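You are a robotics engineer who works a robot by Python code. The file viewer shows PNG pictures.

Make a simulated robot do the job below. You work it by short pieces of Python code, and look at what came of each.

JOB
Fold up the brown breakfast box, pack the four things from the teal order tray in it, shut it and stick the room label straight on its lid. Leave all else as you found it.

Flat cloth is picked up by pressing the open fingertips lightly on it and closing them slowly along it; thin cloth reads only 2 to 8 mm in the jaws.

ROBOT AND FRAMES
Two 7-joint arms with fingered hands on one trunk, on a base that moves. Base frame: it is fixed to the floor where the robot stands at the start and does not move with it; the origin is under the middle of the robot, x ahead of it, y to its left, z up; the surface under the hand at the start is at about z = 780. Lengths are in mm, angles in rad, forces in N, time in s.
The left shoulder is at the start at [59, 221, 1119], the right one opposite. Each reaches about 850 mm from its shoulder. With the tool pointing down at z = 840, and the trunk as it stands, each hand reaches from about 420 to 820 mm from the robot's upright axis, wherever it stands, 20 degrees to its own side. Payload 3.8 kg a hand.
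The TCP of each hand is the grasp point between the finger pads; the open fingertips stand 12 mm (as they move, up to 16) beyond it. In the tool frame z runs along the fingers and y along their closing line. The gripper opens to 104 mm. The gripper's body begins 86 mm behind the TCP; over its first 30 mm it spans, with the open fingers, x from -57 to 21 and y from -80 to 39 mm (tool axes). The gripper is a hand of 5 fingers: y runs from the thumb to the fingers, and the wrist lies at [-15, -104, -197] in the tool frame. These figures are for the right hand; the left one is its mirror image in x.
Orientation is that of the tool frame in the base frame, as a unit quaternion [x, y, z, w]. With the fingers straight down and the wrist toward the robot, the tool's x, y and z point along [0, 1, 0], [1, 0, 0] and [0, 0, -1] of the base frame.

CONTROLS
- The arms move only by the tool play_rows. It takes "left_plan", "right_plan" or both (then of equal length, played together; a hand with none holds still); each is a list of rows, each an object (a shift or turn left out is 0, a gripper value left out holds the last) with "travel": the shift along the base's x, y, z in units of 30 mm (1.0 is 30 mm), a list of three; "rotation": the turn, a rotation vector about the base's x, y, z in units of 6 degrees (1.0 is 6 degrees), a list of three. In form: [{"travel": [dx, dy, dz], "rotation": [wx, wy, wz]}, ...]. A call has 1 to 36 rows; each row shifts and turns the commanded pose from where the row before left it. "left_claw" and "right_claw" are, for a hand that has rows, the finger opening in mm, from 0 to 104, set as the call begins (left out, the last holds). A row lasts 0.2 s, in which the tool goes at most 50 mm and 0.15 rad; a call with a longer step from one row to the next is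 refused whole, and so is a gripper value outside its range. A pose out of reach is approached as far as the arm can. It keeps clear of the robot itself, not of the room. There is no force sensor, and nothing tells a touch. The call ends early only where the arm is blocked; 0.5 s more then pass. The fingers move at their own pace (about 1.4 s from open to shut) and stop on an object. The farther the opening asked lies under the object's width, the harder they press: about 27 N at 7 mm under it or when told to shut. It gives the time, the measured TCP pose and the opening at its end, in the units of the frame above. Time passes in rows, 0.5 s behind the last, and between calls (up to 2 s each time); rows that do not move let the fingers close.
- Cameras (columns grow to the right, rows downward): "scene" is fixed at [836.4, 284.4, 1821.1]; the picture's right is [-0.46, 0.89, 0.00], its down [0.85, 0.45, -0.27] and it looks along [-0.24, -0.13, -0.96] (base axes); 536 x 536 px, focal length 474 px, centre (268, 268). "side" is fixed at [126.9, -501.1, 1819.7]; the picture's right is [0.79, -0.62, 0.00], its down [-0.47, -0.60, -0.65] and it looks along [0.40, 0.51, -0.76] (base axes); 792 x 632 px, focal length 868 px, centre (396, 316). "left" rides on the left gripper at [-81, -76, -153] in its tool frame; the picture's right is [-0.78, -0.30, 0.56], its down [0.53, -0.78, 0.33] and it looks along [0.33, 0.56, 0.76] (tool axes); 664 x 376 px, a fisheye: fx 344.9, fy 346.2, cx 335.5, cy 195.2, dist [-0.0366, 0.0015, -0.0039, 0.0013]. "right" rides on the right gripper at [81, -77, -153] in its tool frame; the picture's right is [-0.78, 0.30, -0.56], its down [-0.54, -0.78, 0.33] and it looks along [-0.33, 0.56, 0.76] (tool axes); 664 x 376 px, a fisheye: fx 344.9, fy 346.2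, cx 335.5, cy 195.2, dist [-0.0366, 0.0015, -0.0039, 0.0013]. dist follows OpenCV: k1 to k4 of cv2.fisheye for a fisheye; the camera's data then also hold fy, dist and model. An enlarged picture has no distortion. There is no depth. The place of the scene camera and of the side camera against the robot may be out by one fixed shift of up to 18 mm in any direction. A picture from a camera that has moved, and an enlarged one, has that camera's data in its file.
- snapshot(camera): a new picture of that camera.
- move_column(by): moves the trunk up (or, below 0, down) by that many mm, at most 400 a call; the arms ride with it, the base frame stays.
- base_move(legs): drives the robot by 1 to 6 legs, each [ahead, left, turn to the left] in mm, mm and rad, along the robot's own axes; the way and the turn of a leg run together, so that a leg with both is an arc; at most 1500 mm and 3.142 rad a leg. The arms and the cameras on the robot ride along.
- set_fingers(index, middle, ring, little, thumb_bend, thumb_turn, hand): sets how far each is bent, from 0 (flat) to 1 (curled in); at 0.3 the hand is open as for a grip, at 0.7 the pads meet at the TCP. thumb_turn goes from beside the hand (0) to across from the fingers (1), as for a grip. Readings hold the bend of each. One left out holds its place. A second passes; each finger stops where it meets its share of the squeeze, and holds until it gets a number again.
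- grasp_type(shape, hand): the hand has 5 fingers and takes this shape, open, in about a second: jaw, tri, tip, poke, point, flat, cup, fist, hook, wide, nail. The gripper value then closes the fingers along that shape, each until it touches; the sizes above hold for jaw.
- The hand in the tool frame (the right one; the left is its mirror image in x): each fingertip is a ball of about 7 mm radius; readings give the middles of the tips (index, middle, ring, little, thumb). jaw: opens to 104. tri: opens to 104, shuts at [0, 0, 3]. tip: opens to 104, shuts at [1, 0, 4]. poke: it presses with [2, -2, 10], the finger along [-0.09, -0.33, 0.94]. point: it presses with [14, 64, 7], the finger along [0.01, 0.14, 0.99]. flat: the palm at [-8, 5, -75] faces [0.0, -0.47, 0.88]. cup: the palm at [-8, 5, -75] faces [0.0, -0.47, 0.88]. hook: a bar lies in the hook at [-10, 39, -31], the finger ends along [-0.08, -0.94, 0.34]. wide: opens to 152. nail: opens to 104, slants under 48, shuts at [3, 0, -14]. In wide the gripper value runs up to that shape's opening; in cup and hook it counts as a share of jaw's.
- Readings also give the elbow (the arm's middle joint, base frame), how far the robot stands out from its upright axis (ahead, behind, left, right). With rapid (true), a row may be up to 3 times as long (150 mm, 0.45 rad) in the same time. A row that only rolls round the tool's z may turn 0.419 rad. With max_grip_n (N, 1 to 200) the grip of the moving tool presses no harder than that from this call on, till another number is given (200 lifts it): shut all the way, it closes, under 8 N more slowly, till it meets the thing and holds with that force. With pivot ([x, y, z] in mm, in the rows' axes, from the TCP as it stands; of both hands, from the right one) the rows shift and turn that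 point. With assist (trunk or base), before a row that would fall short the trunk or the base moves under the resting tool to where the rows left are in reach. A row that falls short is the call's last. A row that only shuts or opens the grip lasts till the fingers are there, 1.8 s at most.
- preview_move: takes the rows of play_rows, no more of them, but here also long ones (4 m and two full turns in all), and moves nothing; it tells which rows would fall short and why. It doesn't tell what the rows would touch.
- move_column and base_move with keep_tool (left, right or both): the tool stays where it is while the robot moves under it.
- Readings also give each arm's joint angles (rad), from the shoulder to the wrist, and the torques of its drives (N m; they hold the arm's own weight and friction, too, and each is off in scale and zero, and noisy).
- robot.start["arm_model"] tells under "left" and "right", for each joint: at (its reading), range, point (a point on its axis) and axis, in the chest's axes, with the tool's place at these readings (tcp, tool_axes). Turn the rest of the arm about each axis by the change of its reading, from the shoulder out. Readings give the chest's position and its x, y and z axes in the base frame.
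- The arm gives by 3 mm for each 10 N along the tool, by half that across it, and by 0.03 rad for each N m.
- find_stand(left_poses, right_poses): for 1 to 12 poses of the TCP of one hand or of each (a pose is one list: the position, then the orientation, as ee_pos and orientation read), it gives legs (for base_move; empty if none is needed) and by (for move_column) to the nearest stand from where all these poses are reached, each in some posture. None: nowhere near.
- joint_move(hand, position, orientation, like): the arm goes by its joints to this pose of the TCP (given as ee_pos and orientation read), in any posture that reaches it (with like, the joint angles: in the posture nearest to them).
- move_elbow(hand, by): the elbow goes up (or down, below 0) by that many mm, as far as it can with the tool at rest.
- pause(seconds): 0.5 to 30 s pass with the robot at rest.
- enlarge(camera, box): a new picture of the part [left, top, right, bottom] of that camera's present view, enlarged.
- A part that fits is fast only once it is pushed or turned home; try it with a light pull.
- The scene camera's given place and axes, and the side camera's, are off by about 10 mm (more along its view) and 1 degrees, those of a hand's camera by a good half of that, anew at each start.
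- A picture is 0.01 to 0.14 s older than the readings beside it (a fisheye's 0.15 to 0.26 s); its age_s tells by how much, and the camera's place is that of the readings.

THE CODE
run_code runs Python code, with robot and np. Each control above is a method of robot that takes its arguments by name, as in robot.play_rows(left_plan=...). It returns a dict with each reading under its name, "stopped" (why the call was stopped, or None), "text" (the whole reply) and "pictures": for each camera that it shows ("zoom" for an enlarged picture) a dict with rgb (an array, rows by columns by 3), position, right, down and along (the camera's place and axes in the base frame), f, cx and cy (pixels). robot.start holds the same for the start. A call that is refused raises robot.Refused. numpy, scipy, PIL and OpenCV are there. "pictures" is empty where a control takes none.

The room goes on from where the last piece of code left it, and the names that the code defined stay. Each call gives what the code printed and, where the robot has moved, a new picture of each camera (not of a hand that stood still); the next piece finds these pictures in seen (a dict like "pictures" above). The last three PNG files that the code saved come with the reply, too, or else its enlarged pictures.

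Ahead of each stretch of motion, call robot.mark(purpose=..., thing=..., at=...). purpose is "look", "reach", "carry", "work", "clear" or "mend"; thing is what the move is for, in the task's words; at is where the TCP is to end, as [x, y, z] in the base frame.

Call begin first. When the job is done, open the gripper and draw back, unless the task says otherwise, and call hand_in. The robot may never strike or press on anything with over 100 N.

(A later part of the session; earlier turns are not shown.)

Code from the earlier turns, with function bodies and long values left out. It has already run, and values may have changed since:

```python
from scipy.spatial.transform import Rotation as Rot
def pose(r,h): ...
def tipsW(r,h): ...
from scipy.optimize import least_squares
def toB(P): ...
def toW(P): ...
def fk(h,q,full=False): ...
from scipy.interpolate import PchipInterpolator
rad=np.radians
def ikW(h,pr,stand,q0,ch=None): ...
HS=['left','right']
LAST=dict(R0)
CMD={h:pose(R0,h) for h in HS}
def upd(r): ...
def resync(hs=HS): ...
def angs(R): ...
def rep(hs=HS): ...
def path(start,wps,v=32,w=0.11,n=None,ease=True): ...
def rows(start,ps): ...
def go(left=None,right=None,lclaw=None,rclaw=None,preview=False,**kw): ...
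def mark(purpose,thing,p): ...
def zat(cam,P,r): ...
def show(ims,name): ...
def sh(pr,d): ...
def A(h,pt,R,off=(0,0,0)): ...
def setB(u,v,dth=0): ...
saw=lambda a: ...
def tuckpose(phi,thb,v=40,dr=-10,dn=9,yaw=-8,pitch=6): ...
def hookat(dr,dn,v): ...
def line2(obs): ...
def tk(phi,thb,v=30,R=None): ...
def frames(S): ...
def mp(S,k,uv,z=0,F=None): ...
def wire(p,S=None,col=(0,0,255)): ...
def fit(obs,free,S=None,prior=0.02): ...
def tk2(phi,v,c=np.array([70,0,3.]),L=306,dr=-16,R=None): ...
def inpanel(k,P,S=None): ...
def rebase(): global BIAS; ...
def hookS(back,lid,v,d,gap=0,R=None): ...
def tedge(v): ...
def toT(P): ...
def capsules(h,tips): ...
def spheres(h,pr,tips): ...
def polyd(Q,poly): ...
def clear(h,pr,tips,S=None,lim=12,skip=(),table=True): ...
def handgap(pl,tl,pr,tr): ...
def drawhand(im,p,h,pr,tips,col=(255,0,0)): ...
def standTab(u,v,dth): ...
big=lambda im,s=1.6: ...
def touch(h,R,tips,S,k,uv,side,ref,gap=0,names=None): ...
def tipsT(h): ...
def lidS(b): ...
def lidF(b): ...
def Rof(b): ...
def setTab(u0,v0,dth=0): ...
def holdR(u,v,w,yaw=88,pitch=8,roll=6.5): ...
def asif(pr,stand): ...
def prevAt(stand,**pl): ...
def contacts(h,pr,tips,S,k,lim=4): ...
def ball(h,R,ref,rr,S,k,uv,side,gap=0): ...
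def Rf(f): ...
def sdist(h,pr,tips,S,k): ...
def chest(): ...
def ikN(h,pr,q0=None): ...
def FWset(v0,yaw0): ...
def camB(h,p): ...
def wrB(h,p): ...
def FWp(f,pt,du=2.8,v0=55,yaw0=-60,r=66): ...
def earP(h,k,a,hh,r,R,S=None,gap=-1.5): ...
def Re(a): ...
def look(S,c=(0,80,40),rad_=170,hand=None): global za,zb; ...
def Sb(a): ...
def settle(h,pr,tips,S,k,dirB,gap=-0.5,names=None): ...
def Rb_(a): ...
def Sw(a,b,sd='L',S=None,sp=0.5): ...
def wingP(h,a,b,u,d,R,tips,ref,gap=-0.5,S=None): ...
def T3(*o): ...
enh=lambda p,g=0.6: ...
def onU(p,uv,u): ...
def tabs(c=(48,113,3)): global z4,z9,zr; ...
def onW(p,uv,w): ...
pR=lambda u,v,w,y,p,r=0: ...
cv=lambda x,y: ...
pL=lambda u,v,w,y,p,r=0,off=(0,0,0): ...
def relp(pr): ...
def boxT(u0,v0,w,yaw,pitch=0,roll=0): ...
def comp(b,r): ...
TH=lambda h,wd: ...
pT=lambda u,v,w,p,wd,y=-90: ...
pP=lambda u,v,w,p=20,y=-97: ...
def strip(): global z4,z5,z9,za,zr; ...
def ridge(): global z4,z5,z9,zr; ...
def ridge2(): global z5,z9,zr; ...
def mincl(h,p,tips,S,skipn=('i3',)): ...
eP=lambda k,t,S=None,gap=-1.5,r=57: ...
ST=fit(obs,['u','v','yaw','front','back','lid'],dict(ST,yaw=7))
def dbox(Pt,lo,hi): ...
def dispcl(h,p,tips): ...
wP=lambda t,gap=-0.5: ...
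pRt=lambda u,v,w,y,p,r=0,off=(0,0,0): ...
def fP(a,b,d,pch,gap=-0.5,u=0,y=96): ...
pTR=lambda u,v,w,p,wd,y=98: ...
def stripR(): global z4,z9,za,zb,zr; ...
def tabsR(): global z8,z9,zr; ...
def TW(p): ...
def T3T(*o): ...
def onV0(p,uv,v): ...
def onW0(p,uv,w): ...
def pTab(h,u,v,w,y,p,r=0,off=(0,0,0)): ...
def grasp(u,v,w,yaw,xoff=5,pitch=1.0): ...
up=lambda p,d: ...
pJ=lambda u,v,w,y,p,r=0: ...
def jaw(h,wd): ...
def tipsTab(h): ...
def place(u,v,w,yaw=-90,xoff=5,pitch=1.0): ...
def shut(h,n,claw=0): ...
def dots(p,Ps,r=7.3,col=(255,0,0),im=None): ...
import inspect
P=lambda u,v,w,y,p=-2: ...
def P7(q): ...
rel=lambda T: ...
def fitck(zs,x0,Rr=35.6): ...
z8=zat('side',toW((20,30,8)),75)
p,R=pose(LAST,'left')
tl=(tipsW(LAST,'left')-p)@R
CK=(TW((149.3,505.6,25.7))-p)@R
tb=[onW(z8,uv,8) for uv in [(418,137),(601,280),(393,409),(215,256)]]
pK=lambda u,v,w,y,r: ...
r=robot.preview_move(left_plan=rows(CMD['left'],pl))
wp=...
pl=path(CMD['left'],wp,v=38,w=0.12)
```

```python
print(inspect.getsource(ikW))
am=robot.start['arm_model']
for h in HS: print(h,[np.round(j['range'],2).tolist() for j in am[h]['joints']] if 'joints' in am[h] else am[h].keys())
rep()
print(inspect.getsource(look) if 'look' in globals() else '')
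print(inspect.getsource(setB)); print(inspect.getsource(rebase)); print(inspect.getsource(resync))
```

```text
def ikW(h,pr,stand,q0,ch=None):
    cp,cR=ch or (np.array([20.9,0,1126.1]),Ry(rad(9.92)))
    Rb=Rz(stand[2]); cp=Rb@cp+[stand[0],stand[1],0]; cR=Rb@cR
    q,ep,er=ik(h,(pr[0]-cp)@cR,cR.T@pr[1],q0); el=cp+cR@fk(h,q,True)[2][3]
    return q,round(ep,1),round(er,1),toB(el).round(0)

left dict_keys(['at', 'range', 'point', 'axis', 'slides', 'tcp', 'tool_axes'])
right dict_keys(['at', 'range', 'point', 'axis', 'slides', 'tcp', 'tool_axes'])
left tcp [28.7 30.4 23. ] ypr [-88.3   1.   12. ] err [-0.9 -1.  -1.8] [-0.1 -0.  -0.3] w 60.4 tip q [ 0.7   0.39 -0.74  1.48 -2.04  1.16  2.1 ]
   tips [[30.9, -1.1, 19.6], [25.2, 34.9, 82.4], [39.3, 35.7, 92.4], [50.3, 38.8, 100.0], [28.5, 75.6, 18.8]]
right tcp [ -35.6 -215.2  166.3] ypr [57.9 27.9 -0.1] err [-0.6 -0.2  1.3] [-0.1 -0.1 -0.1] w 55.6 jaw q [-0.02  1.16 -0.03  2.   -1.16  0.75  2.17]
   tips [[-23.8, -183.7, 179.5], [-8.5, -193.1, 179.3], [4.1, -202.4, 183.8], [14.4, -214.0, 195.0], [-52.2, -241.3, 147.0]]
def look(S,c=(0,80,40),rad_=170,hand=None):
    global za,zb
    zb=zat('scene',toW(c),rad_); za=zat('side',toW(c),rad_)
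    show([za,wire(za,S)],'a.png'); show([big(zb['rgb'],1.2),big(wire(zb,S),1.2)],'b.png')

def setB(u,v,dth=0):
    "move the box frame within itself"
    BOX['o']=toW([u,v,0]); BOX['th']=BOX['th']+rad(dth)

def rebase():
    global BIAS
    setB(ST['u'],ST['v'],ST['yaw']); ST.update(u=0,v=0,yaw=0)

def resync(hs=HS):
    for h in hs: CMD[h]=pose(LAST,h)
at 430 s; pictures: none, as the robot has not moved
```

```python
for h in HS: print(h,np.round(am[h]['range'],2).tolist())
MIR=np.array([1,-1,1.])
def RyZ(h,y,z):
    "box-frame rotation from the closing line and finger direction given for the left hand (mirrored for the right)"
    y=np.array(y,float); z=np.array(z,float)
    if h=='right': y=y*MIR; z=z*MIR
    y/=np.linalg.norm(y); z=z-y*(z@y); z/=np.linalg.norm(z); return np.c_[np.cross(y,z),y,z]
def tipS(h,wd):
    t=wd/104; T=np.array([[-1*(1-t),7.2+50*t,4-t],[8,-3.9+t,-58+15*t],[23.3,-7.1,-66+13*t],[37,-8.5,-72+15*t],[-1*(1-t),-7.2-52*t,3.7-t]])
    return T*([1,1,1] if h=='left' else [-1,1,1])
PC={'left':np.array([-1,0,4.]),'right':np.array([1,0,4.])}
def oriD(h,al,be):
    a,b=rad(al),rad(be); return RyZ(h,(np.cos(a),np.sin(a),0),(np.cos(b)*np.sin(a),-np.cos(b)*np.cos(a),-np.sin(b)))
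def oriT(h,pi_,ga):
    p_,g=rad(pi_),rad(ga); z0=np.array([np.sin(p_),0,-np.cos(p_)]); return RyZ(h,(np.cos(p_),0,np.sin(p_)),z0*np.cos(g)+np.array([0,-1,0])*np.sin(g))
def pD(h,S,al,be,s=113,d=60):
    k,sg=('dustL',1) if h=='left' else ('dustR',-1); return A(h,mp(S,k,(161+s,sg*(108+d))),oriD(h,al,be),PC[h])
def pK2(h,S,pi_,ga,v=0,t=66): return A(h,mp(S,'tuck',(311+t,v)),oriT(h,pi_,ga),PC[h])
# tuck sequence, right hand
q=None
for th,lid,pi_ in [(0,5.5,35),(20,10,55),(45,15,70),(75,18,75),(100,18,80)]:
    S=dict(ST,tuck=th,lid=lid); pr=pK2('right',S,pi_,20); r=ikN('right',pr,q); q=r[0]
    print('tuck',th,toB(pr[0]).round(0),r,clear('right',pr,tipS('right',2),S,lim=6))
for h in HS:
    q=None
    for th,lid,al,be in [(0,8,38,35),(24,8,60,35),(60,8,62,35),(95,8,62,35),(95,30,62,26),(95,54,62,15)]:
        S=dict(ST,tuck=70,lid=lid,dustL=th,dustR=th); pr=pD(h,S,al,be); r=ikN(h,pr,q); q=r[0]
        print(h,th,lid,toB(pr[0]).round(0),r,clear(h,pr,tipS(h,2),S,lim=8), handgap(pD('left',S,al,be),tipS('left',2),pD('right',S,al,be),tipS('right',2)) if h=='left' else '')
```

```text
left [[-1.15, 2.97], [-0.4, 2.57], [-2.57, 2.57], [0.03, 2.51], [-2.86, 2.86], [-2.01, 2.01], [-3.0, 3.0]]
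right [[-1.15, 2.97], [-0.4, 2.57], [-2.57, 2.57], [0.03, 2.51], [-2.86, 2.86], [-2.01, 2.01], [-3.0, 3.0]]
tuck 0 [ 78.  -2. 303.] (array([ 0.33, -0.4 , -0.23,  2.15, -2.86,  1.14,  3.  ]), np.float64(78.1), np.float64(22.0), array([-360.,  -98.,  159.])) {'tuck:t3': -2, 'tuck:i3': -2, 'tuck:i2': 0}
tuck 20 [ 38.  -2. 295.] (array([-0.08, -0.4 , -0.28,  2.24, -2.86,  0.64,  2.65]), np.float64(28.7), np.float64(6.6), array([-468.,  -97.,  145.])) {'tuck:t3': -2, 'tuck:i3': -1, 'tuck:i2': 1}
tuck 45 [ -1.  -2. 270.] (array([-0.27, -0.31, -0.34,  2.22, -2.17,  0.21,  1.94]), np.float64(0.0), np.float64(0.0), array([-521., -121.,  144.])) {'tuck:t3': -1, 'tuck:i3': 0, 'tuck:i2': 3}
tuck 75 [-20.  -2. 233.] (array([ 0.03,  0.42, -0.71,  2.13, -1.71, -0.54,  1.92]), np.float64(0.0), np.float64(0.0), array([-445., -321.,  136.])) {'tuck:t3': -1, 'tuck:i3': 0}
tuck 100 [-15.  -2. 204.] (array([ 0.26,  0.58, -0.98,  1.98, -1.79, -0.84,  2.13]), np.float64(0.0), np.float64(0.0), array([-390., -358.,  160.])) {'tuck:t3': -2, 'tuck:i3': -1, 'tuck:t2': 5}
left 0 8 [ 75. 171. 198.] (array([ 0.38, -0.4 ,  0.42,  2.14, -2.86,  1.24,  3.  ]), np.float64(62.9), np.float64(34.6), array([-348.,  121.,  156.])) {'dustL:t3': -2, 'dustL:i3': -2, 'dustL:i2': 0} (310, 't3', 't3')
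left 24 8 [ 49. 165. 197.] (array([ 0.01, -0.4 ,  0.15,  2.3 , -2.86,  0.82,  3.  ]), np.float64(40.0), np.float64(51.3), array([-443.,  114.,  139.])) {'dustL:t3': -2, 'dustL:i3': -2, 'dustL:i2': 0} (214, 'wrist', 'wrist')
left 60 8 [ 22. 140. 195.] (array([-0.3 , -0.4 , -0.03,  2.36, -2.86,  0.73,  3.  ]), np.float64(50.9), np.float64(52.6), array([-526.,  108.,  152.])) {'dustL:t3': -1, 'dustL:i3': 0, 'dustL:i2': 6} (150, 'wrist', 'wrist')
left 95 8 [ 14. 105. 195.] (array([-0.6 , -0.4 , -0.23,  2.4 , -2.86,  0.65,  3.  ]), np.float64(138.8), np.float64(52.0), array([-598.,  103.,  188.])) {'dustL:t3': -2, 'dustL:i3': -1, 'dustL:t2': 5} (80, 'wrist', 'wrist')
left 95 30 [-22. 105. 161.] (array([-0.64, -0.4 , -0.15,  2.35, -2.86,  0.44,  3.  ]), np.float64(92.1), np.float64(49.4), array([-607.,  105.,  193.])) {'dustL:t3': -2, 'dustL:i3': -1, 'dustL:t2': 7} (93, 'wrist', 'wrist')
left 95 54 [-44. 105. 112.] (array([-0.65, -0.4 , -0.1 ,  2.18, -2.22,  0.18,  2.96]), np.float64(45.8), np.float64(21.2), array([-609.,  106.,  194.])) {'dustL:t3': -2, 'dustL:i3': -1, 'tuck:t1': 1, 'tuck:t2': 5, 'front:l1': 7, 'efL:l1': 8} (103, 'wrist', 'wrist')
right 0 8 [  75. -171.  198.] (array([ 0.88,  1.17, -1.06,  2.12,  0.27, -0.82,  2.31]), np.float64(0.0), np.float64(0.0), array([-340., -477.,  323.])) {'dustR:t3': -2, 'dustR:i3': -2, 'dustR:i2': 0} 
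right 24 8 [  49. -165.  197.] (array([ 0.27,  0.53, -0.45,  2.24, -0.22, -1.36,  2.02]), np.float64(0.0), np.float64(0.0), array([-377., -356.,  162.])) {'dustR:t3': -2, 'dustR:i3': -2, 'dustR:i2': 0} 
right 60 8 [  22. -140.  195.] (array([ 0.13,  0.27, -0.42,  2.3 , -0.45, -1.38,  1.86]), np.float64(0.0), np.float64(0.0), array([-413., -285.,  127.])) {'dustR:t3': -1, 'dustR:i3': 0, 'dustR:i2': 6} 
right 95 8 [  14. -105.  195.] (array([ 0.1 ,  0.11, -0.48,  2.28, -0.6 , -1.37,  1.81]), np.float64(0.0), np.float64(0.0), array([-422., -238.,  119.])) {'dustR:t3': -2, 'dustR:i3': -1, 'dustR:t2': 5} 
right 95 30 [ -22. -105.  161.] (array([-0.19,  0.14, -0.48,  2.32, -0.79, -1.04,  2.04]), np.float64(0.0), np.float64(0.0), array([-506., -247.,  125.])) {'dustR:t3': -2, 'dustR:i3': -1, 'dustR:t2': 7} 
right 95 54 [ -44. -105.  112.] (array([-0.43,  0.05, -0.39,  2.18, -1.19, -0.61,  2.48]), np.float64(0.0), np.float64(0.0), array([-572., -222.,  145.])) {'dustR:t3': -2, 'dustR:i3': -1, 'tuck:t1': 1, 'tuck:t2': 5, 'front:l1': 7, 'efR:l1': 8}
at 430 s; pictures: none, as the robot has not moved
```

```python
seeds=[[0.5,0.6,-0.6,2,0,-1,2],[0.5,1.0,-0.6,2,0.8,-1,1],[0.5,1.0,-0.3,1.8,-1.5,1,2],[0.5,1.0,-0.3,1.8,1.5,-1,-1],[0.5,0.8,-0.8,1.8,-0.8,-0.6,2]]
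for h,v in (('right',-20),):
  for ga in (0,20,35):
    for sd in seeds:
        q=np.array(sd,float); out=[]
        for th,lid,pi_ in [(0,5.5,35),(20,10,55),(45,15,70),(75,18,75),(100,18,80)]:
            S=dict(ST,tuck=th,lid=lid); pr=pK2(h,S,pi_,ga,v); r=ikN(h,pr,q); q=r[0]; out.append((np.round(q,1).tolist(),float(r[1]+r[2])))
        print(ga,out[0],out[2],out[4],'max err',max(o[1] for o in out))
```

```text
0 ([1.1, 0.5, -1.0, 2.0, 0.0, -1.5, 1.1], 0.0) ([0.5, 0.5, -1.1, 2.2, -1.2, -1.3, 1.4], 0.0) ([0.3, 0.5, -1.1, 2.0, -1.6, -1.2, 1.7], 0.0) max err 0.0
0 ([1.0, 0.4, -1.0, 2.0, -0.0, -1.5, 1.0], 0.0) ([0.5, 0.5, -1.1, 2.2, -1.2, -1.2, 1.4], 0.0) ([0.3, 0.5, -1.1, 2.0, -1.7, -1.2, 1.7], 0.0) max err 0.0
0 ([0.3, -0.3, -0.4, 2.3, -2.9, 1.3, 3.0], 221.39999999999998) ([-0.1, 0.1, -0.6, 2.2, -1.5, -0.6, 1.2], 0.0) ([0.2, 0.4, -1.0, 2.0, -1.8, -1.0, 1.8], 0.0) max err 221.39999999999998
0 ([0.7, 0.2, -0.7, 2.0, -0.3, -1.5, 0.7], 0.0) ([0.3, 0.4, -0.9, 2.2, -1.3, -1.0, 1.3], 0.0) ([0.3, 0.5, -1.0, 2.0, -1.7, -1.1, 1.7], 0.0) max err 0.0
0 ([1.1, 0.5, -1.0, 2.0, -0.0, -1.5, 1.1], 0.0) ([0.5, 0.5, -1.1, 2.2, -1.2, -1.2, 1.4], 0.0) ([0.3, 0.5, -1.1, 2.0, -1.6, -1.2, 1.7], 0.0) max err 0.0
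20 ([1.0, 0.7, -0.9, 2.1, 0.2, -1.1, 1.2], 0.0) ([0.4, 0.7, -0.9, 2.3, -1.1, -0.8, 1.7], 0.0) ([0.4, 0.7, -1.1, 2.0, -1.7, -0.9, 2.1], 0.0) max err 0.0
20 ([0.9, 0.6, -0.8, 2.1, 0.2, -1.1, 1.1], 0.0) ([0.2, 0.6, -0.8, 2.3, -1.2, -0.7, 1.6], 0.0) ([0.3, 0.7, -1.0, 2.0, -1.7, -0.9, 2.2], 0.0) max err 0.0
20 ([0.3, -0.4, -0.2, 2.2, -2.9, 1.2, 3.0], 95.5) ([-0.3, -0.3, -0.3, 2.3, -2.2, 0.2, 2.0], 0.0) ([0.2, 0.6, -1.0, 2.0, -1.8, -0.8, 2.2], 0.0) max err 95.5
20 ([0.6, 0.3, -0.5, 2.1, 0.1, -1.2, 0.8], 0.0) ([-0.1, 0.2, -0.5, 2.3, -1.1, -0.3, 1.3], 0.0) ([-0.3, -0.1, -0.3, 2.0, -0.4, 0.4, 0.3], 0.0) max err 0.0
20 ([1.0, 0.7, -1.0, 2.1, 0.2, -1.1, 1.3], 0.0) ([0.4, 0.7, -1.0, 2.3, -1.1, -0.8, 1.7], 0.0) ([0.4, 0.7, -1.1, 2.0, -1.7, -1.0, 2.1], 0.0) max err 0.0
35 ([0.9, 0.8, -0.9, 2.1, 0.3, -0.8, 1.3], 0.0) ([-0.0, 0.4, -0.4, 2.2, -1.0, -0.1, 1.5], 0.0) ([-0.2, 0.0, -0.2, 2.0, -0.6, 0.5, 0.8], 0.0) max err 0.0
35 ([0.7, 0.6, -0.7, 2.1, 0.3, -0.8, 1.1], 0.0) ([-0.0, 0.3, -0.4, 2.2, -0.7, -0.0, 1.1], 0.0) ([-0.2, 0.1, -0.3, 2.0, -0.5, 0.5, 0.7], 0.0) max err 0.0
35 ([0.4, -0.4, -0.0, 2.1, -2.9, 1.2, 3.0], 6.4) ([-0.1, 0.1, -0.3, 2.2, -1.8, 0.2, 2.1], 0.0) ([-0.2, 0.0, -0.2, 2.0, -0.6, 0.5, 0.8], 0.0) max err 6.4
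35 ([0.6, 0.4, -0.4, 2.1, 0.4, -0.9, 0.7], 0.0) ([-0.0, 0.3, -0.4, 2.2, -0.2, -0.0, 0.7], 0.0) ([-0.1, 0.2, -0.3, 2.0, -0.2, 0.4, 0.5], 0.0) max err 0.0
35 ([1.0, 0.8, -1.0, 2.1, 0.3, -0.7, 1.4], 0.0) ([0.0, 0.4, -0.4, 2.2, -1.2, -0.1, 1.8], 0.0) ([-0.2, 0.0, -0.2, 2.0, -0.6, 0.5, 0.8], 0.0) max err 0.0
at 430 s; pictures: none, as the robot has not moved
```

```python
def fkW(h,q):
    cp=np.array(LAST['chest position']); cR=np.array(LAST['chest axes']).T; P_,T_=fk(h,q); return cp+cR@P_,cR@T_
def jpath(h,p0,q0,p1,q1,n=12):
    "poses along a straight line in the joints, with the model's error blended out at both ends"
    a=fkW(h,q0); b=fkW(h,q1); out=[]
    for t in np.linspace(0,1,n+1)[1:]:
        P_,T_=fkW(h,np.array(q0)*(1-t)+np.array(q1)*t); out.append((P_+(p0[0]-a[0])*(1-t)+(p1[0]-b[0])*t,T_))
    out[-1]=p1; return out
S=dict(ST)
preL=sh(pD('left',S,38,35),(-14,34,22)); preR=sh(pK2('right',S,35,20,-15),(-8,0,38))
qL1=ikN('left',preL,[0.88,1.17,-1.06,2.12,0.27,-0.82,2.31])[0]; qR1=ikN('right',preR,[1,0.7,-0.9,2.1,0.2,-1.1,1.2])[0]
L1=pL(10,42,75,-88,1,12); L2=pL(-5,75,135,-84,6,12)
qL0=ikN('left',L2)[0]; print(qL0,qL1,qR1)
jl=jpath('left',L2,qL0,preL,qL1); jr=jpath('right',CMD['right'],LAST['right_joint angles'],preR,qR1)
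for a_,b_ in zip(jl,jr): print(toB(a_[0]).round(0),angs(a_[1]),clear('left',a_,tipS('left',50),lim=15),'|',toB(b_[0]).round(0),angs(b_[1]),clear('right',b_,tipS('right',50),lim=15),handgap(a_,tipS('left',50),b_,tipS('right',50))[0])
```

```text
[ 0.73  0.68 -0.67  1.86 -1.84  1.21  2.33] [ 0.72  1.24 -0.83  2.16  0.39 -0.78  2.19] [ 1.07  0.64 -0.9   2.14  0.26 -1.21  1.21]
[-12.  47. 163.] [-81.5  17.9   9.9] {} | [  -5. -186.  208.] [54.4 39.8 -1.2] {} 166
[-16.  28. 197.] [-78.2  29.1   6.4] {} | [  21. -166.  252.] [49.9 50.2 -0.7] {} 146
[-16.  17. 233.] [-74.2  39.3   1.3] {} | [  44. -153.  293.] [45.1 58.9  1.5] {} 142
[-10.  15. 267.] [-69.9  48.1  -5.3] {} | [  64. -144.  328.] [40.4 65.3  5.1] {} 136
[  2.  22. 297.] [-65.3  55.1 -13.2] {} | [  81. -137.  355.] [35.9 69.4  9.6] {} 137
[ 19.  37. 319.] [-60.   60.2 -22.1] {} | [  95. -129.  373.] [31.7 70.8 14.4] {} 142
[ 38.  58. 330.] [-53.6  62.7 -31.8] {} | [ 106. -119.  383.] [27.6 69.6 18.8] {} 153
[ 57.  85. 329.] [-45.   61.7 -41.7] {} | [ 112. -103.  386.] [23.5 65.9 22.1] {} 165
[ 73. 114. 316.] [-32.2  55.6 -50.8] {} | [112. -84. 381.] [19.5 60.1 23.9] {} 177
[ 82. 145. 292.] [-12.7  41.8 -57.6] {} | [105. -61. 371.] [15.9 52.8 23.6] {} 183
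[ 80. 176. 259.] [ 13.3  20.5 -59.5] {} | [ 92. -38. 357.] [13.2 44.8 21. ] {} 183
[ 66. 205. 221.] [ 38.  -0. -55.] {} | [ 70. -17. 341.] [11.8 36.7 16.3] {} 177
at 430 s; pictures: none, as the robot has not moved
```

```python
def wpath(h,p0,q0,vias,p1,q1,n=12,ease=True):
    "TCP along a smooth line through vias (box frame); wrist joints straight from q0 to q1"
    K=np.array([p0[0]]+[toW(v) for v in vias]+[p1[0]]); s=np.r_[0,np.cumsum(np.linalg.norm(np.diff(K,axis=0),axis=1))]; f=PchipInterpolator(s/s[-1],K)
    t=np.arange(1,n+1)/n
    if ease:
        a=0.2; t=np.where(t<a,t*t/(2*a),np.where(t>1-a,1-a-(1-t)**2/(2*a),t-a/2))/(1-a)
    out=[];Q=[]
    for tt in t:
        qi=np.array(q0)*(1-tt)+np.array(q1)*tt; P_=f(tt)
        r=least_squares(lambda x: np.r_[(fkW(h,np.r_[x,qi[4:]])[0]-P_),(x-qi[:4])*20],qi[:4]); q=np.r_[r.x,qi[4:]]
        out.append((P_,fkW(h,q)[1])); Q.append(q)
    out[-1]=p1; return out,Q
def steps(p0,pl):
    K=[p0]+pl; return round(max(np.linalg.norm(K[i+1][0]-K[i][0]) for i in range(len(pl))),1),round(max(Rot.from_matrix(K[i+1][1]@K[i][1].T).magnitude() for i in range(len(pl))),3)
jl,Ql=wpath('left',L2,qL0,[(-5,140,160),(25,200,200)],preL,qL1,n=24)
jr,Qr=wpath('right',CMD['right'],LAST['right_joint angles'],[(-8,-140,255),(30,-62,330)],preR,qR1,n=24)
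print(steps(L2,jl),steps(CMD['right'],jr))
for a_,b_,qa,qb in list(zip(jl,jr,Ql,Qr))[1::2]: print(toB(a_[0]).round(0),angs(a_[1]),qa.round(1),clear('left',a_,tipS('left',50),lim=15),'|',toB(b_[0]).round(0),angs(b_[1]),clear('right',b_,tipS('right',50),lim=15),handgap(a_,tipS('left',50),b_,tipS('right',50))[0])
r=robot.preview_move(left_plan=rows(CMD['left'],[L1,L2]+jl)); print(r['text'][:400])
r=robot.preview_move(right_plan=rows(CMD['right'],jr)); print(r['text'][:400])
```

```text
(np.float64(11.4), 0.13) (np.float64(16.5), 0.092)
[ -6.  79. 136.] [-82.7   8.   11.3] [ 0.7  0.7 -0.7  1.9 -1.8  1.2  2.3] {} | [ -34. -211.  170.] [57.8 28.9 -0.8] {} 208
[ -6.  92. 140.] [-78.4  13.9   8.7] [ 0.7  0.8 -0.7  1.9 -1.6  1.   2.3] {} | [ -30. -200.  185.] [57.1 31.7 -3.3] {} 214
[ -7. 110. 147.] [-70.7  22.    3.2] [ 0.7  1.  -0.7  1.9 -1.4  0.8  2.3] {} | [ -24. -181.  208.] [54.6 35.9 -6.2] {} 224
[ -6. 129. 155.] [-62.   28.9  -4. ] [ 0.6  1.1 -0.7  1.9 -1.2  0.6  2.3] {} | [ -17. -162.  231.] [49.4 41.8 -6.3] {} 236
[ -4. 146. 163.] [-52.5  33.6 -12.2] [ 0.6  1.2 -0.8  1.9 -1.   0.4  2.3] {} | [  -9. -142.  253.] [42.7 48.2 -2.6] {} 249
[  1. 165. 173.] [-41.9  36.1 -20.6] [ 0.6  1.3 -0.8  2.  -0.7  0.2  2.3] {} | [  -0. -122.  276.] [36.  53.3  3.6] {} 265
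[  9. 183. 184.] [-29.9  36.3 -29.1] [ 0.6  1.4 -0.9  2.1 -0.5  0.   2.2] {} | [   9. -101.  300.] [30.4 55.8 10.4] {} 277
[ 19. 196. 195.] [-16.5  33.7 -37.7] [ 0.6  1.4 -0.9  2.1 -0.3 -0.2  2.2] {} | [ 20. -80. 320.] [25.7 55.  15.8] {} 277
[ 31. 202. 204.] [ -1.   27.1 -45.9] [ 0.6  1.4 -0.9  2.2 -0.  -0.4  2.2] {} | [ 33. -58. 331.] [21.1 50.8 18.7] {} 240
[ 48. 205. 213.] [ 18.   15.3 -52.3] [ 0.7  1.3 -0.9  2.2  0.2 -0.6  2.2] {} | [ 51. -36. 338.] [16.3 44.2 18.6] {} 206
[ 61. 205. 219.] [ 32.8   4.2 -54.7] [ 0.7  1.3 -0.8  2.2  0.3 -0.7  2.2] {} | [ 65. -22. 341.] [12.9 38.7 17.1] {} 184
[ 66. 205. 221.] [ 38.  -0. -55.] [ 0.7  1.2 -0.8  2.2  0.4 -0.8  2.2] {} | [ 70. -17. 341.] [11.8 36.7 16.3] {} 177
every row is in reach
left fingertips at the last pose, as now bent (base frame): [[633.0, 693.0, 999.0], [569.0, 711.0, 1027.0], [558.0, 722.0, 1018.0], [549.0, 729.0, 1011.0], [575.0, 642.0, 999.0]]
every row is in reach
right fingertips at the last pose, as now bent (base frame): [[657.0, 462.0, 1140.0], [662.0, 446.0, 1135.0], [665.0, 430.0, 1134.0], [664.0, 412.0, 1141.0], [601.0, 452.0, 1098.0]]
at 430 s; pictures: scene, side
```

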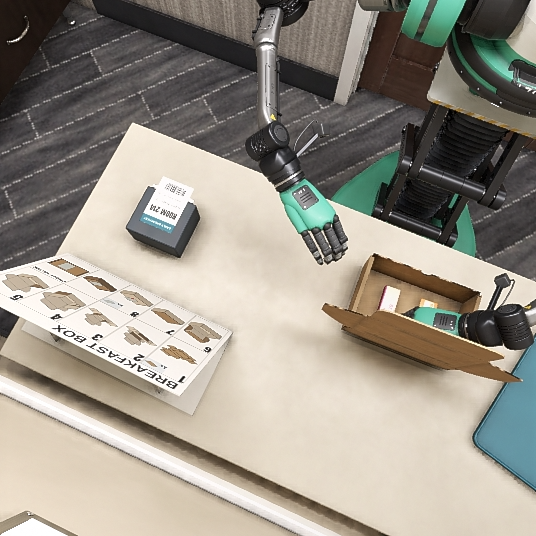

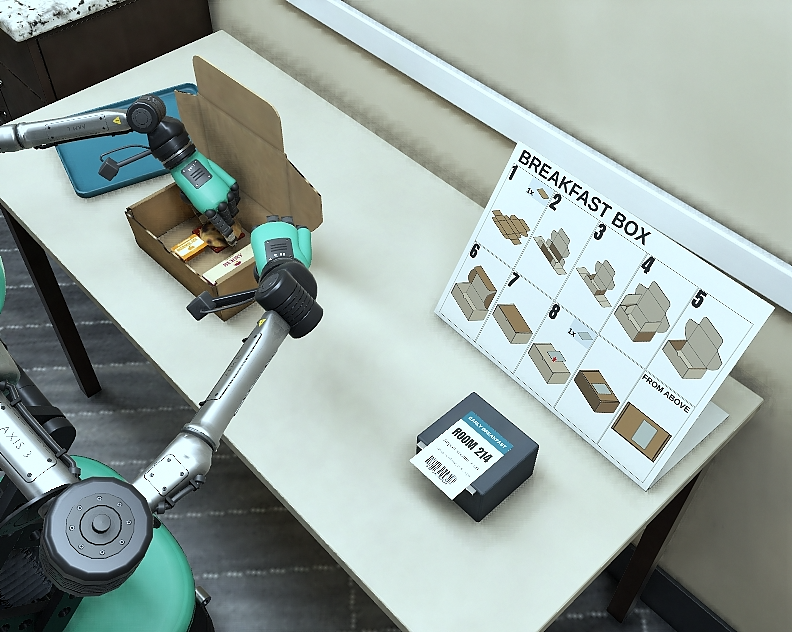

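```python
waitL=sh(pD('left',ST,38,35),(-28,55,24)); qL1=ikN('left',waitL,qL1)[0]
jl,Ql=wpath('left',L2,qL0,[(-5,140,160),(15,205,198)],waitL,qL1,n=23)
out=path(CMD['left'],[sh(CMD['left'],(-3,0,20)),L1,L2],v=26,ease=False)
pl=[sh(CMD['left'],(0,0,3))]+out+jl
jr,Qr=wpath('right',CMD['right'],LAST['right_joint angles'],[(-8,-140,255),(30,-62,330)],preR,qR1,n=len(pl)-4)
print(len(pl),steps(CMD['left'],pl),[clear('left',q,tipS('left',78),lim=8) for q in pl[:9]])
r=robot.preview_move(left_plan=rows(CMD['left'],pl),right_plan=rows(CMD['right'],jr+[jr[-1]]*4)); print(r['text'][:60])
if 'every row' in r['text']:
    mark('clear','cookie',CMD['left'][0]); go(left=[CMD['left']],lclaw=78,max_grip_n=200)
    upd(robot.grasp_type(shape='tip',hand='right')); print(LAST['left_gripper_width'],LAST['right_gripper_width'])
    mark('reach','tuck flap of the lid',preR[0]); go(left=pl,right=jr,rclaw=44); rep()
```

```text
29 (np.float64(26.0), 0.133) [{}, {}, {}, {'stripL:t3': 8, 'inL:t3': 8}, {}, {}, {}, {}, {}]
every row is in reach
left fingertips at the last pose, as n
76.9 91.2
left tcp [ 50.4 225.8 223.3] ypr [ 37.8   0.1 -55. ] err [-1.3 -0.3  0.8] [ 0.   0.  -0.1] w 77.1 tip q [ 0.56  1.33 -0.68  2.2   0.42 -0.72  2.18]
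   tips [[89.0, 251.8, 221.6], [20.3, 257.9, 243.2], [8.3, 269.2, 234.9], [-0.4, 275.8, 229.6], [14.7, 194.7, 221.6]]
right tcp [ 69.8 -17.7 342.2] ypr [11.9 36.7 16.1] err [-0.6 -0.4  1.4] [-0.2 -0.   0.1] w 44.1 tip q [ 1.17  0.69 -1.    2.13  0.29 -1.18  1.29]
   tips [[94.9, -16.3, 355.9], [41.9, -41.9, 373.4], [39.4, -59.7, 373.4], [37.0, -72.5, 374.6], [47.7, -16.5, 322.6]]
at 441 s; pictures: scene, right, left, side
```

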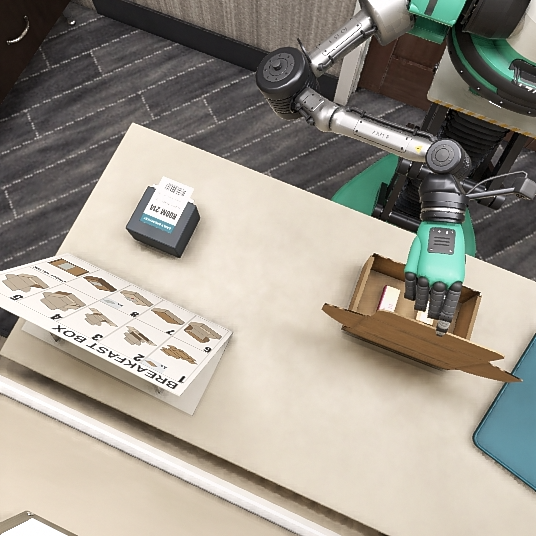

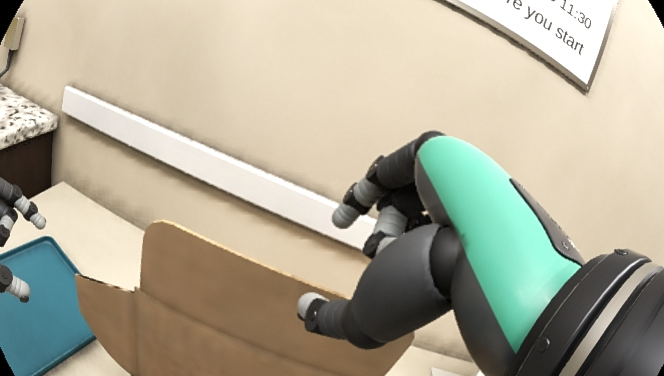

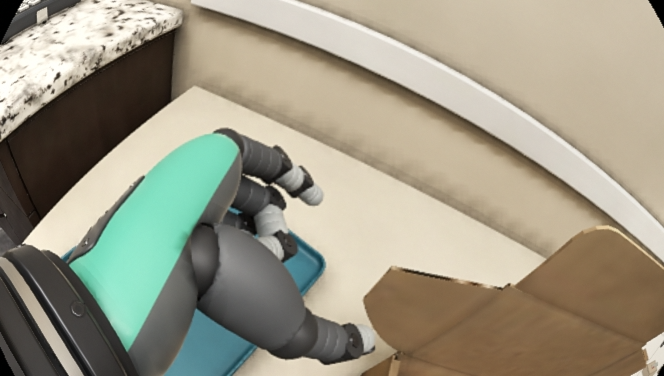

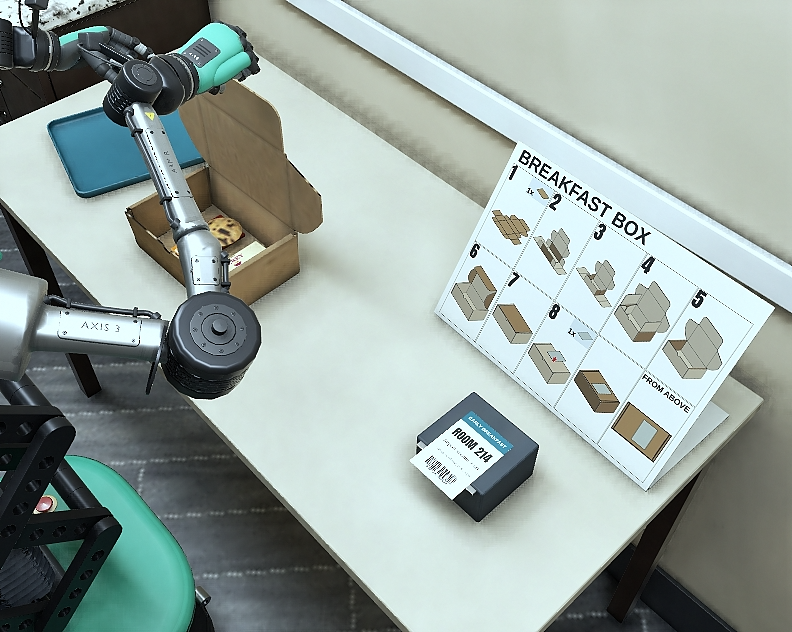

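```python
zl=zat('left',toW((60,60,190)),175); zr=zat('right',toW((80,30,215)),170); zs=zat('side',toW((20,-30,140)),200); zc=zat('scene',toW((30,0,150)),215)
show([zl,wire(zl)],'a.png'); show([zr,wire(zr)],'b.png'); show([wire(zs),big(wire(zc),632/536)],'c.png')
```

```text
at 441 s; pictures: a.png, b.png, c.png
```

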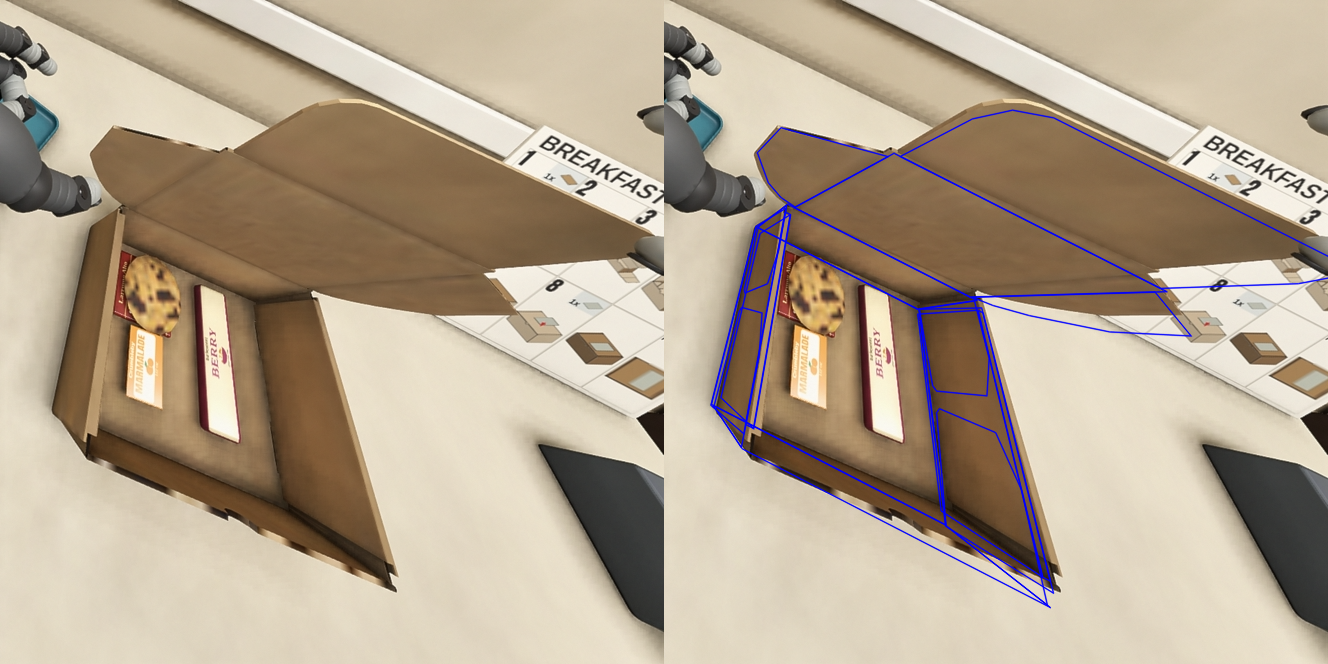

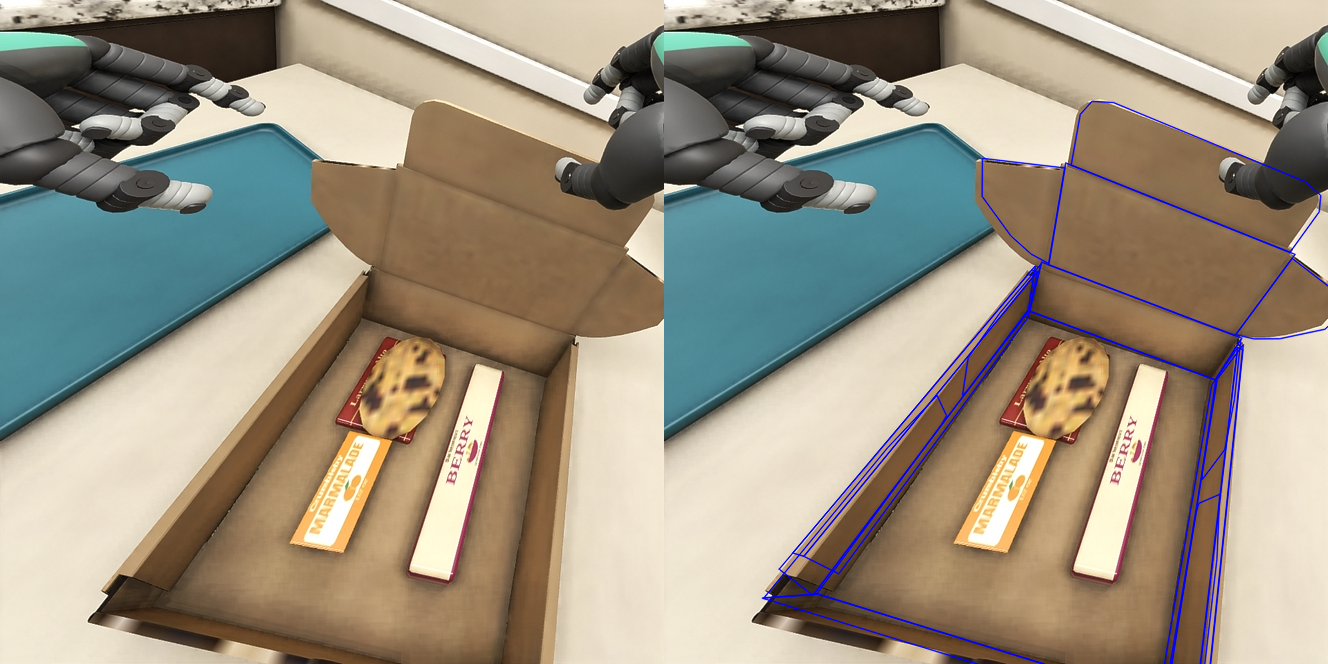

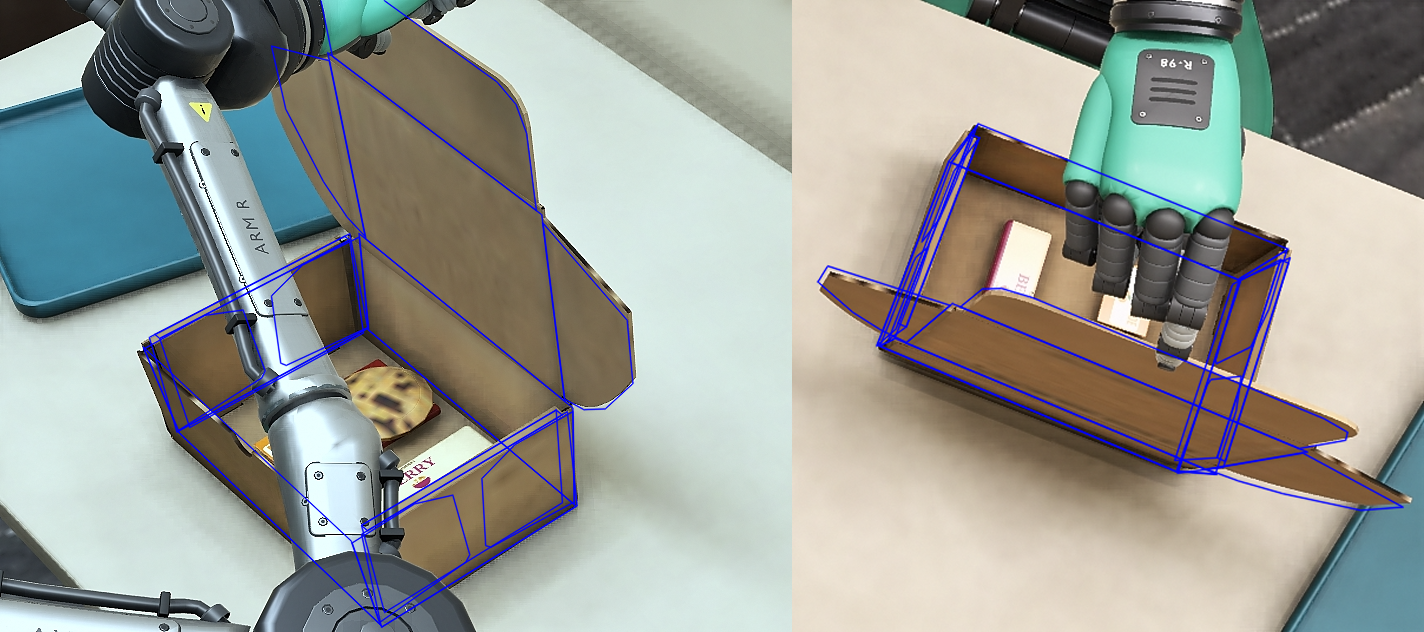

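```python
obs=[(zl,(113,127),'dustL',(278,182)),(zl,(90,153),'dustL',(228,182)),(zl,(227,149),'lid',(311,108)),(zl,(495,269),'lid',(311,-108)),(zl,(518,315),'dustR',(278,-182)),(zl,(396,591),'front',(-159.8,-116)),(zl,(86,458),'front',(-159.8,116)),(zl,(52,411),'bot',(-78,118)),(zl,(397,577),'sideR',(-78.2,-203)),
(zr,(313,160),'dustL',(278,182)),(zr,(311,198),'dustL',(228,182)),(zr,(399,164),'lid',(311,108)),(zr,(628,248),'lid',(311,-108)),(zr,(89,621),'front',(-159.8,116)),(zr,(102,591),'sideL',(-78.2,203)),(zr,(578,338),'sideR',(78.2,-203)),(zr,(363,271),'sideL',(78.2,203)),
(zs,(544,207),'lid',(311,-108)),(zs,(632,310),'dustR',(278,-182)),(zs,(635,378),'dustR',(228,-182)),(zs,(577,507),'bot',(78,-118)),(zs,(138,353),'front',(-159.8,116)),(zs,(174,437),'bot',(-78,118)),
(zc,(25.4,240),'dustR',(278,-182)),(zc,(525,423),'dustL',(278,182)),(zc,(152.6,109.4),'front',(-159.8,-116)),(zc,(419.8,206),'front',(-159.8,116))]
S1=fit(obs,['u','v','yaw','back','lid','front','dustL','dustR','sideL','sideR'])
for a_,b_ in [((113,127),(313,160)),((90,153),(311,198)),((227,149),(399,164)),((495,269),(628,248)),((86,458),(89,621))]: print(T3((zl,a_),(zr,b_)))
print(T3((zl,(518,315)),(zs,(632,310)),(zc,(25.4,240))),T3((zl,(495,269)),(zs,(544,207)),(zr,(628,248))))
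print(mp(S1,'dustL',[(278,182),(228,182)]).round(1),mp(S1,'lid',[(311,108),(311,-108)]).round(1),mp(S1,'dustR',(278,-182)).round(1),mp(S1,'tuck',(388.5,0)).round(1))
show([wire(zl,S1),wire(zr,S1)],'a.png')
```

```text
{'u': -0.0, 'v': -1.0, 'yaw': 2.4, 'back': 87.4, 'lid': 1.3, 'front': 85.8, 'dustL': -2.7, 'dustR': 0.3, 'sideL': 89.2, 'sideR': 88.5} err [0.8 1.7 2.6 6.4 4.6 5.6 2.8 3.5 4.3 1.5 0.2 2.  2.4 1.1 0.6 1.4 1.7 2.7 2.2 2.7 5.  2.2 0.6 2.9 4.1 2.  2.7]
(array([ 80.8, 184.5, 199.4]), 0.9)
(array([ 79.7, 184.5, 151.3]), 0.8)
(array([ 82.5, 109.6, 232.8]), 1.7)
(array([  90.3, -105.7,  235.9]), 4.3)
(array([-87.9, 110.7,  86.1]), 1.5)
(array([  92.3, -179.7,  203.1]), 3.7) (array([  88.4, -104.6,  236.1]), 5.6)
[[ 79.9 184.4 201.1]
 [ 78.8 184.4 151.1]] [[  80.1  110.4  234.2]
 [  89.  -105.4  234.2]] [  91.  -179.4  201.2] [ 86.3   2.6 311.7]
at 441 s; pictures: a.png
```

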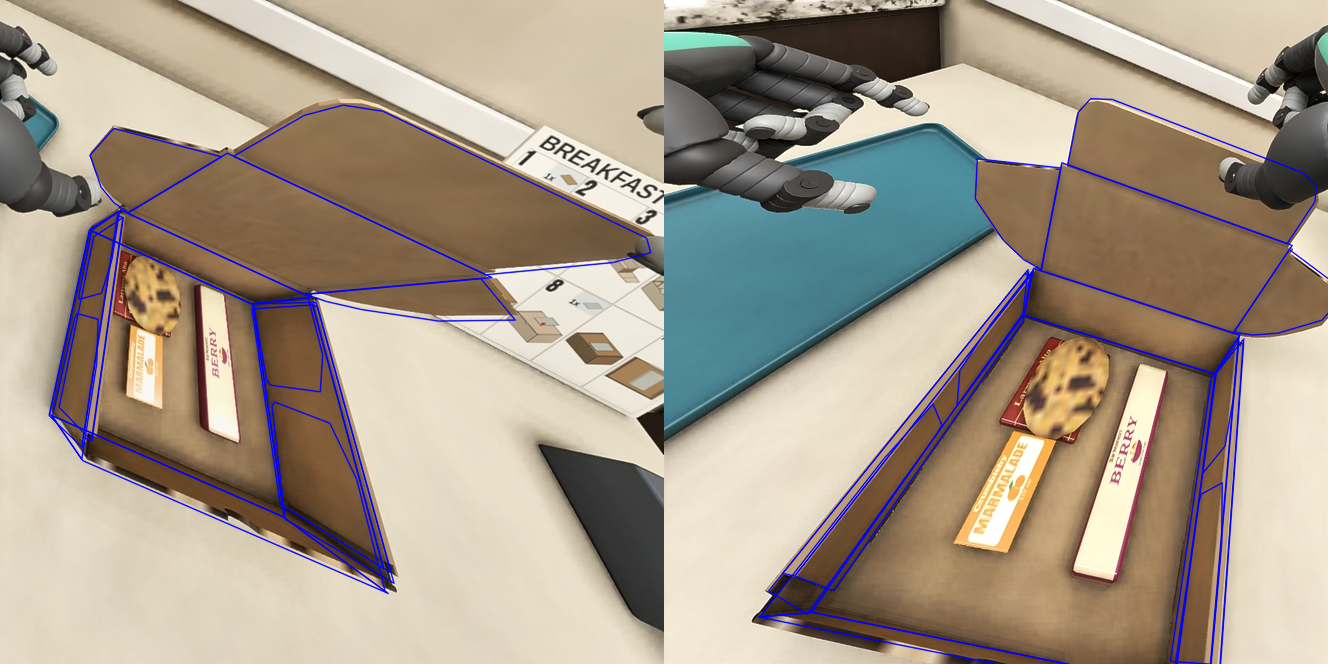

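```python
ST.update(S1); rebase(); ST.update(sideL=90,sideR=90)
print({k:round(float(ST[k]),1) for k in ('back','lid','front','dustL','dustR','tuck')})
KN=[(8,3,40,2),(20,9,55,4),(35,13,66,4.5),(55,15,76,4),(75,15,85,3.5),(94,14,92,3)]
def Sk(th,lam,**k): return dict(ST,back=min(89.5,87.4+0.2*(lam+1.3)),lid=lam+90-min(89.5,87.4+0.2*(lam+1.3)),tuck=th,**k)
t0=pK2('right',ST,35,20,-2,64)
kn=[sh(pK2('right',Sk(th,lam),pi_,20,-2,64),(0,0,-dz)) for th,lam,pi_,dz in KN]
q=None
for (th,lam,pi_,dz),pr in zip(KN,kn):
    r=ikN('right',pr,q); q=r[0]; print(th,toB(pr[0]).round(0),r,clear('right',pr,tipS('right',2),Sk(th,lam),lim=10),clear('left',CMD['left'],tipS('left',77),Sk(th,lam+6),lim=20),handgap(CMD['left'],tipS('left',77),pr,tipS('right',2)))
pl=path(CMD['right'],[sh(t0,(-2,-2,18)),t0],v=14)
print([clear('right',q_,tipS('right',28),lim=8) for q_ in pl])
r=robot.preview_move(right_plan=rows(CMD['right'],pl+kn)); print(r['text'][:60])
```

```text
{'back': 87.4, 'lid': 1.3, 'front': 85.8, 'dustL': -2.7, 'dustR': 0.3, 'tuck': 0.0}
8 [ 58.  -4. 297.] (array([ 1.  ,  0.7 , -1.04,  2.17,  0.04, -1.07,  1.35]), np.float64(0.0), np.float64(0.0), array([-268., -374.,  275.])) {'tuck:i2': -2, 'tuck:i3': -2, 'tuck:t3': -1, 'tuck:r1': 7, 'tuck:r2': 8, 'tuck:l1': 10} {} (185, 'cam', 'cam')
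20 [ 21.  -4. 286.] (array([ 0.73,  0.73, -1.03,  2.28, -0.5 , -0.96,  1.47]), np.float64(0.0), np.float64(0.0), array([-315., -380.,  231.])) {'tuck:i2': -3, 'tuck:i3': -3, 'tuck:t3': 1, 'tuck:r1': 5, 'tuck:r2': 6, 'tuck:l1': 9} {} (190, 't3', 't3')
35 [ -6.  -4. 270.] (array([ 0.49,  0.72, -1.  ,  2.27, -0.98, -0.85,  1.64]), np.float64(0.0), np.float64(0.0), array([-361., -376.,  199.])) {'tuck:i3': -4, 'tuck:i2': -2, 'tuck:t3': 2, 'tuck:r1': 5, 'tuck:r2': 6, 'tuck:l1': 9, 'tuck:l2': 10} {} (188, 't3', 't3')
55 [-24.  -4. 248.] (array([ 0.36,  0.7 , -1.02,  2.17, -1.47, -0.83,  1.93]), np.float64(0.0), np.float64(0.0), array([-389., -371.,  185.])) {'tuck:i3': -4, 'tuck:i2': 1, 'tuck:t3': 3, 'tuck:r1': 6, 'tuck:r2': 7, 'tuck:l1': 8, 'tuck:l2': 9} {} (188, 't3', 't3')
75 [-28.  -4. 226.] (array([ 0.44,  0.71, -1.17,  2.01, -1.76, -0.99,  2.17]), np.float64(0.0), np.float64(0.0), array([-374., -371.,  190.])) {'tuck:i3': -3, 'tuck:t3': 3, 'tuck:i2': 4, 'tuck:r1': 8, 'tuck:l1': 8, 'tuck:l2': 9, 'tuck:r2': 9} {} (188, 't3', 't3')
94 [-22.  -4. 207.] (array([ 0.58,  0.67, -1.34,  1.84, -1.87, -1.17,  2.29]), np.float64(0.0), np.float64(0.0), array([-346., -363.,  196.])) {'tuck:i3': -3, 'tuck:t3': 2, 'tuck:i2': 6, 'tuck:t2': 9, 'tuck:l1': 9} {} (187, 't3', 'i3')
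[{}, {}, {}, {}, {}, {}]
every row is in reach
right fingertips at the last pose, as
at 441 s; pictures: scene, side
```

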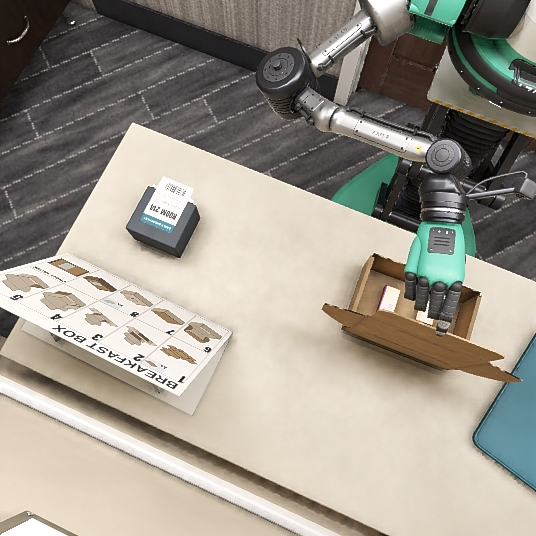

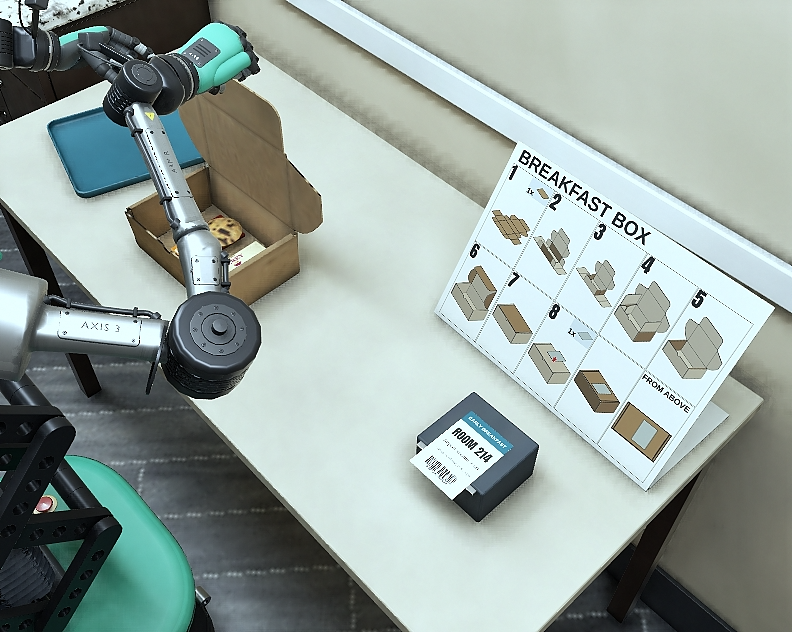

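```python
GA=12
t0=pK2('right',ST,35,GA,-2,64)
kn=[sh(pK2('right',Sk(th,lam),pi_,GA,-2,64),(0,0,-dz)) for th,lam,pi_,dz in KN]
print([clear('right',pr,tipS('right',2),Sk(k[0],k[1]),lim=10) for k,pr in zip(KN,kn)][1])
pl=path(CMD['right'],[sh(t0,(-2,-2,18)),t0],v=14,w=0.06)
r=robot.preview_move(right_plan=rows(CMD['right'],pl+kn)); print(r['text'][:30])
if 'every row' in r['text']:
    mark('reach','tuck flap of the lid',t0[0]); go(right=pl,rclaw=26); rep(['right'])
    a=zat('right',t0[0],50); b=zat('left',t0[0],60); c=zat('scene',t0[0],60)
```

```text
{'tuck:i2': -3, 'tuck:i3': -3, 'tuck:t3': 1}
every row is in reach
right fi
right tcp [ 83.5  -4.1 303.2] ypr [ 7.1 35.5  9.9] err [-0.4 -0.3  2. ] [0.1 0.1 0.1] w 25.8 tip q [ 1.18  0.6  -1.11  2.05  0.17 -1.24  1.28]
   tips [[102.7, -4.0, 311.2], [54.0, -22.4, 336.8], [50.1, -39.9, 338.7], [46.5, -53.7, 341.5], [68.3, -3.4, 289.5]]
at 442 s; pictures: scene, right, side, 1036_zoom.png, 1038_zoom.png, 1039_zoom.png
```

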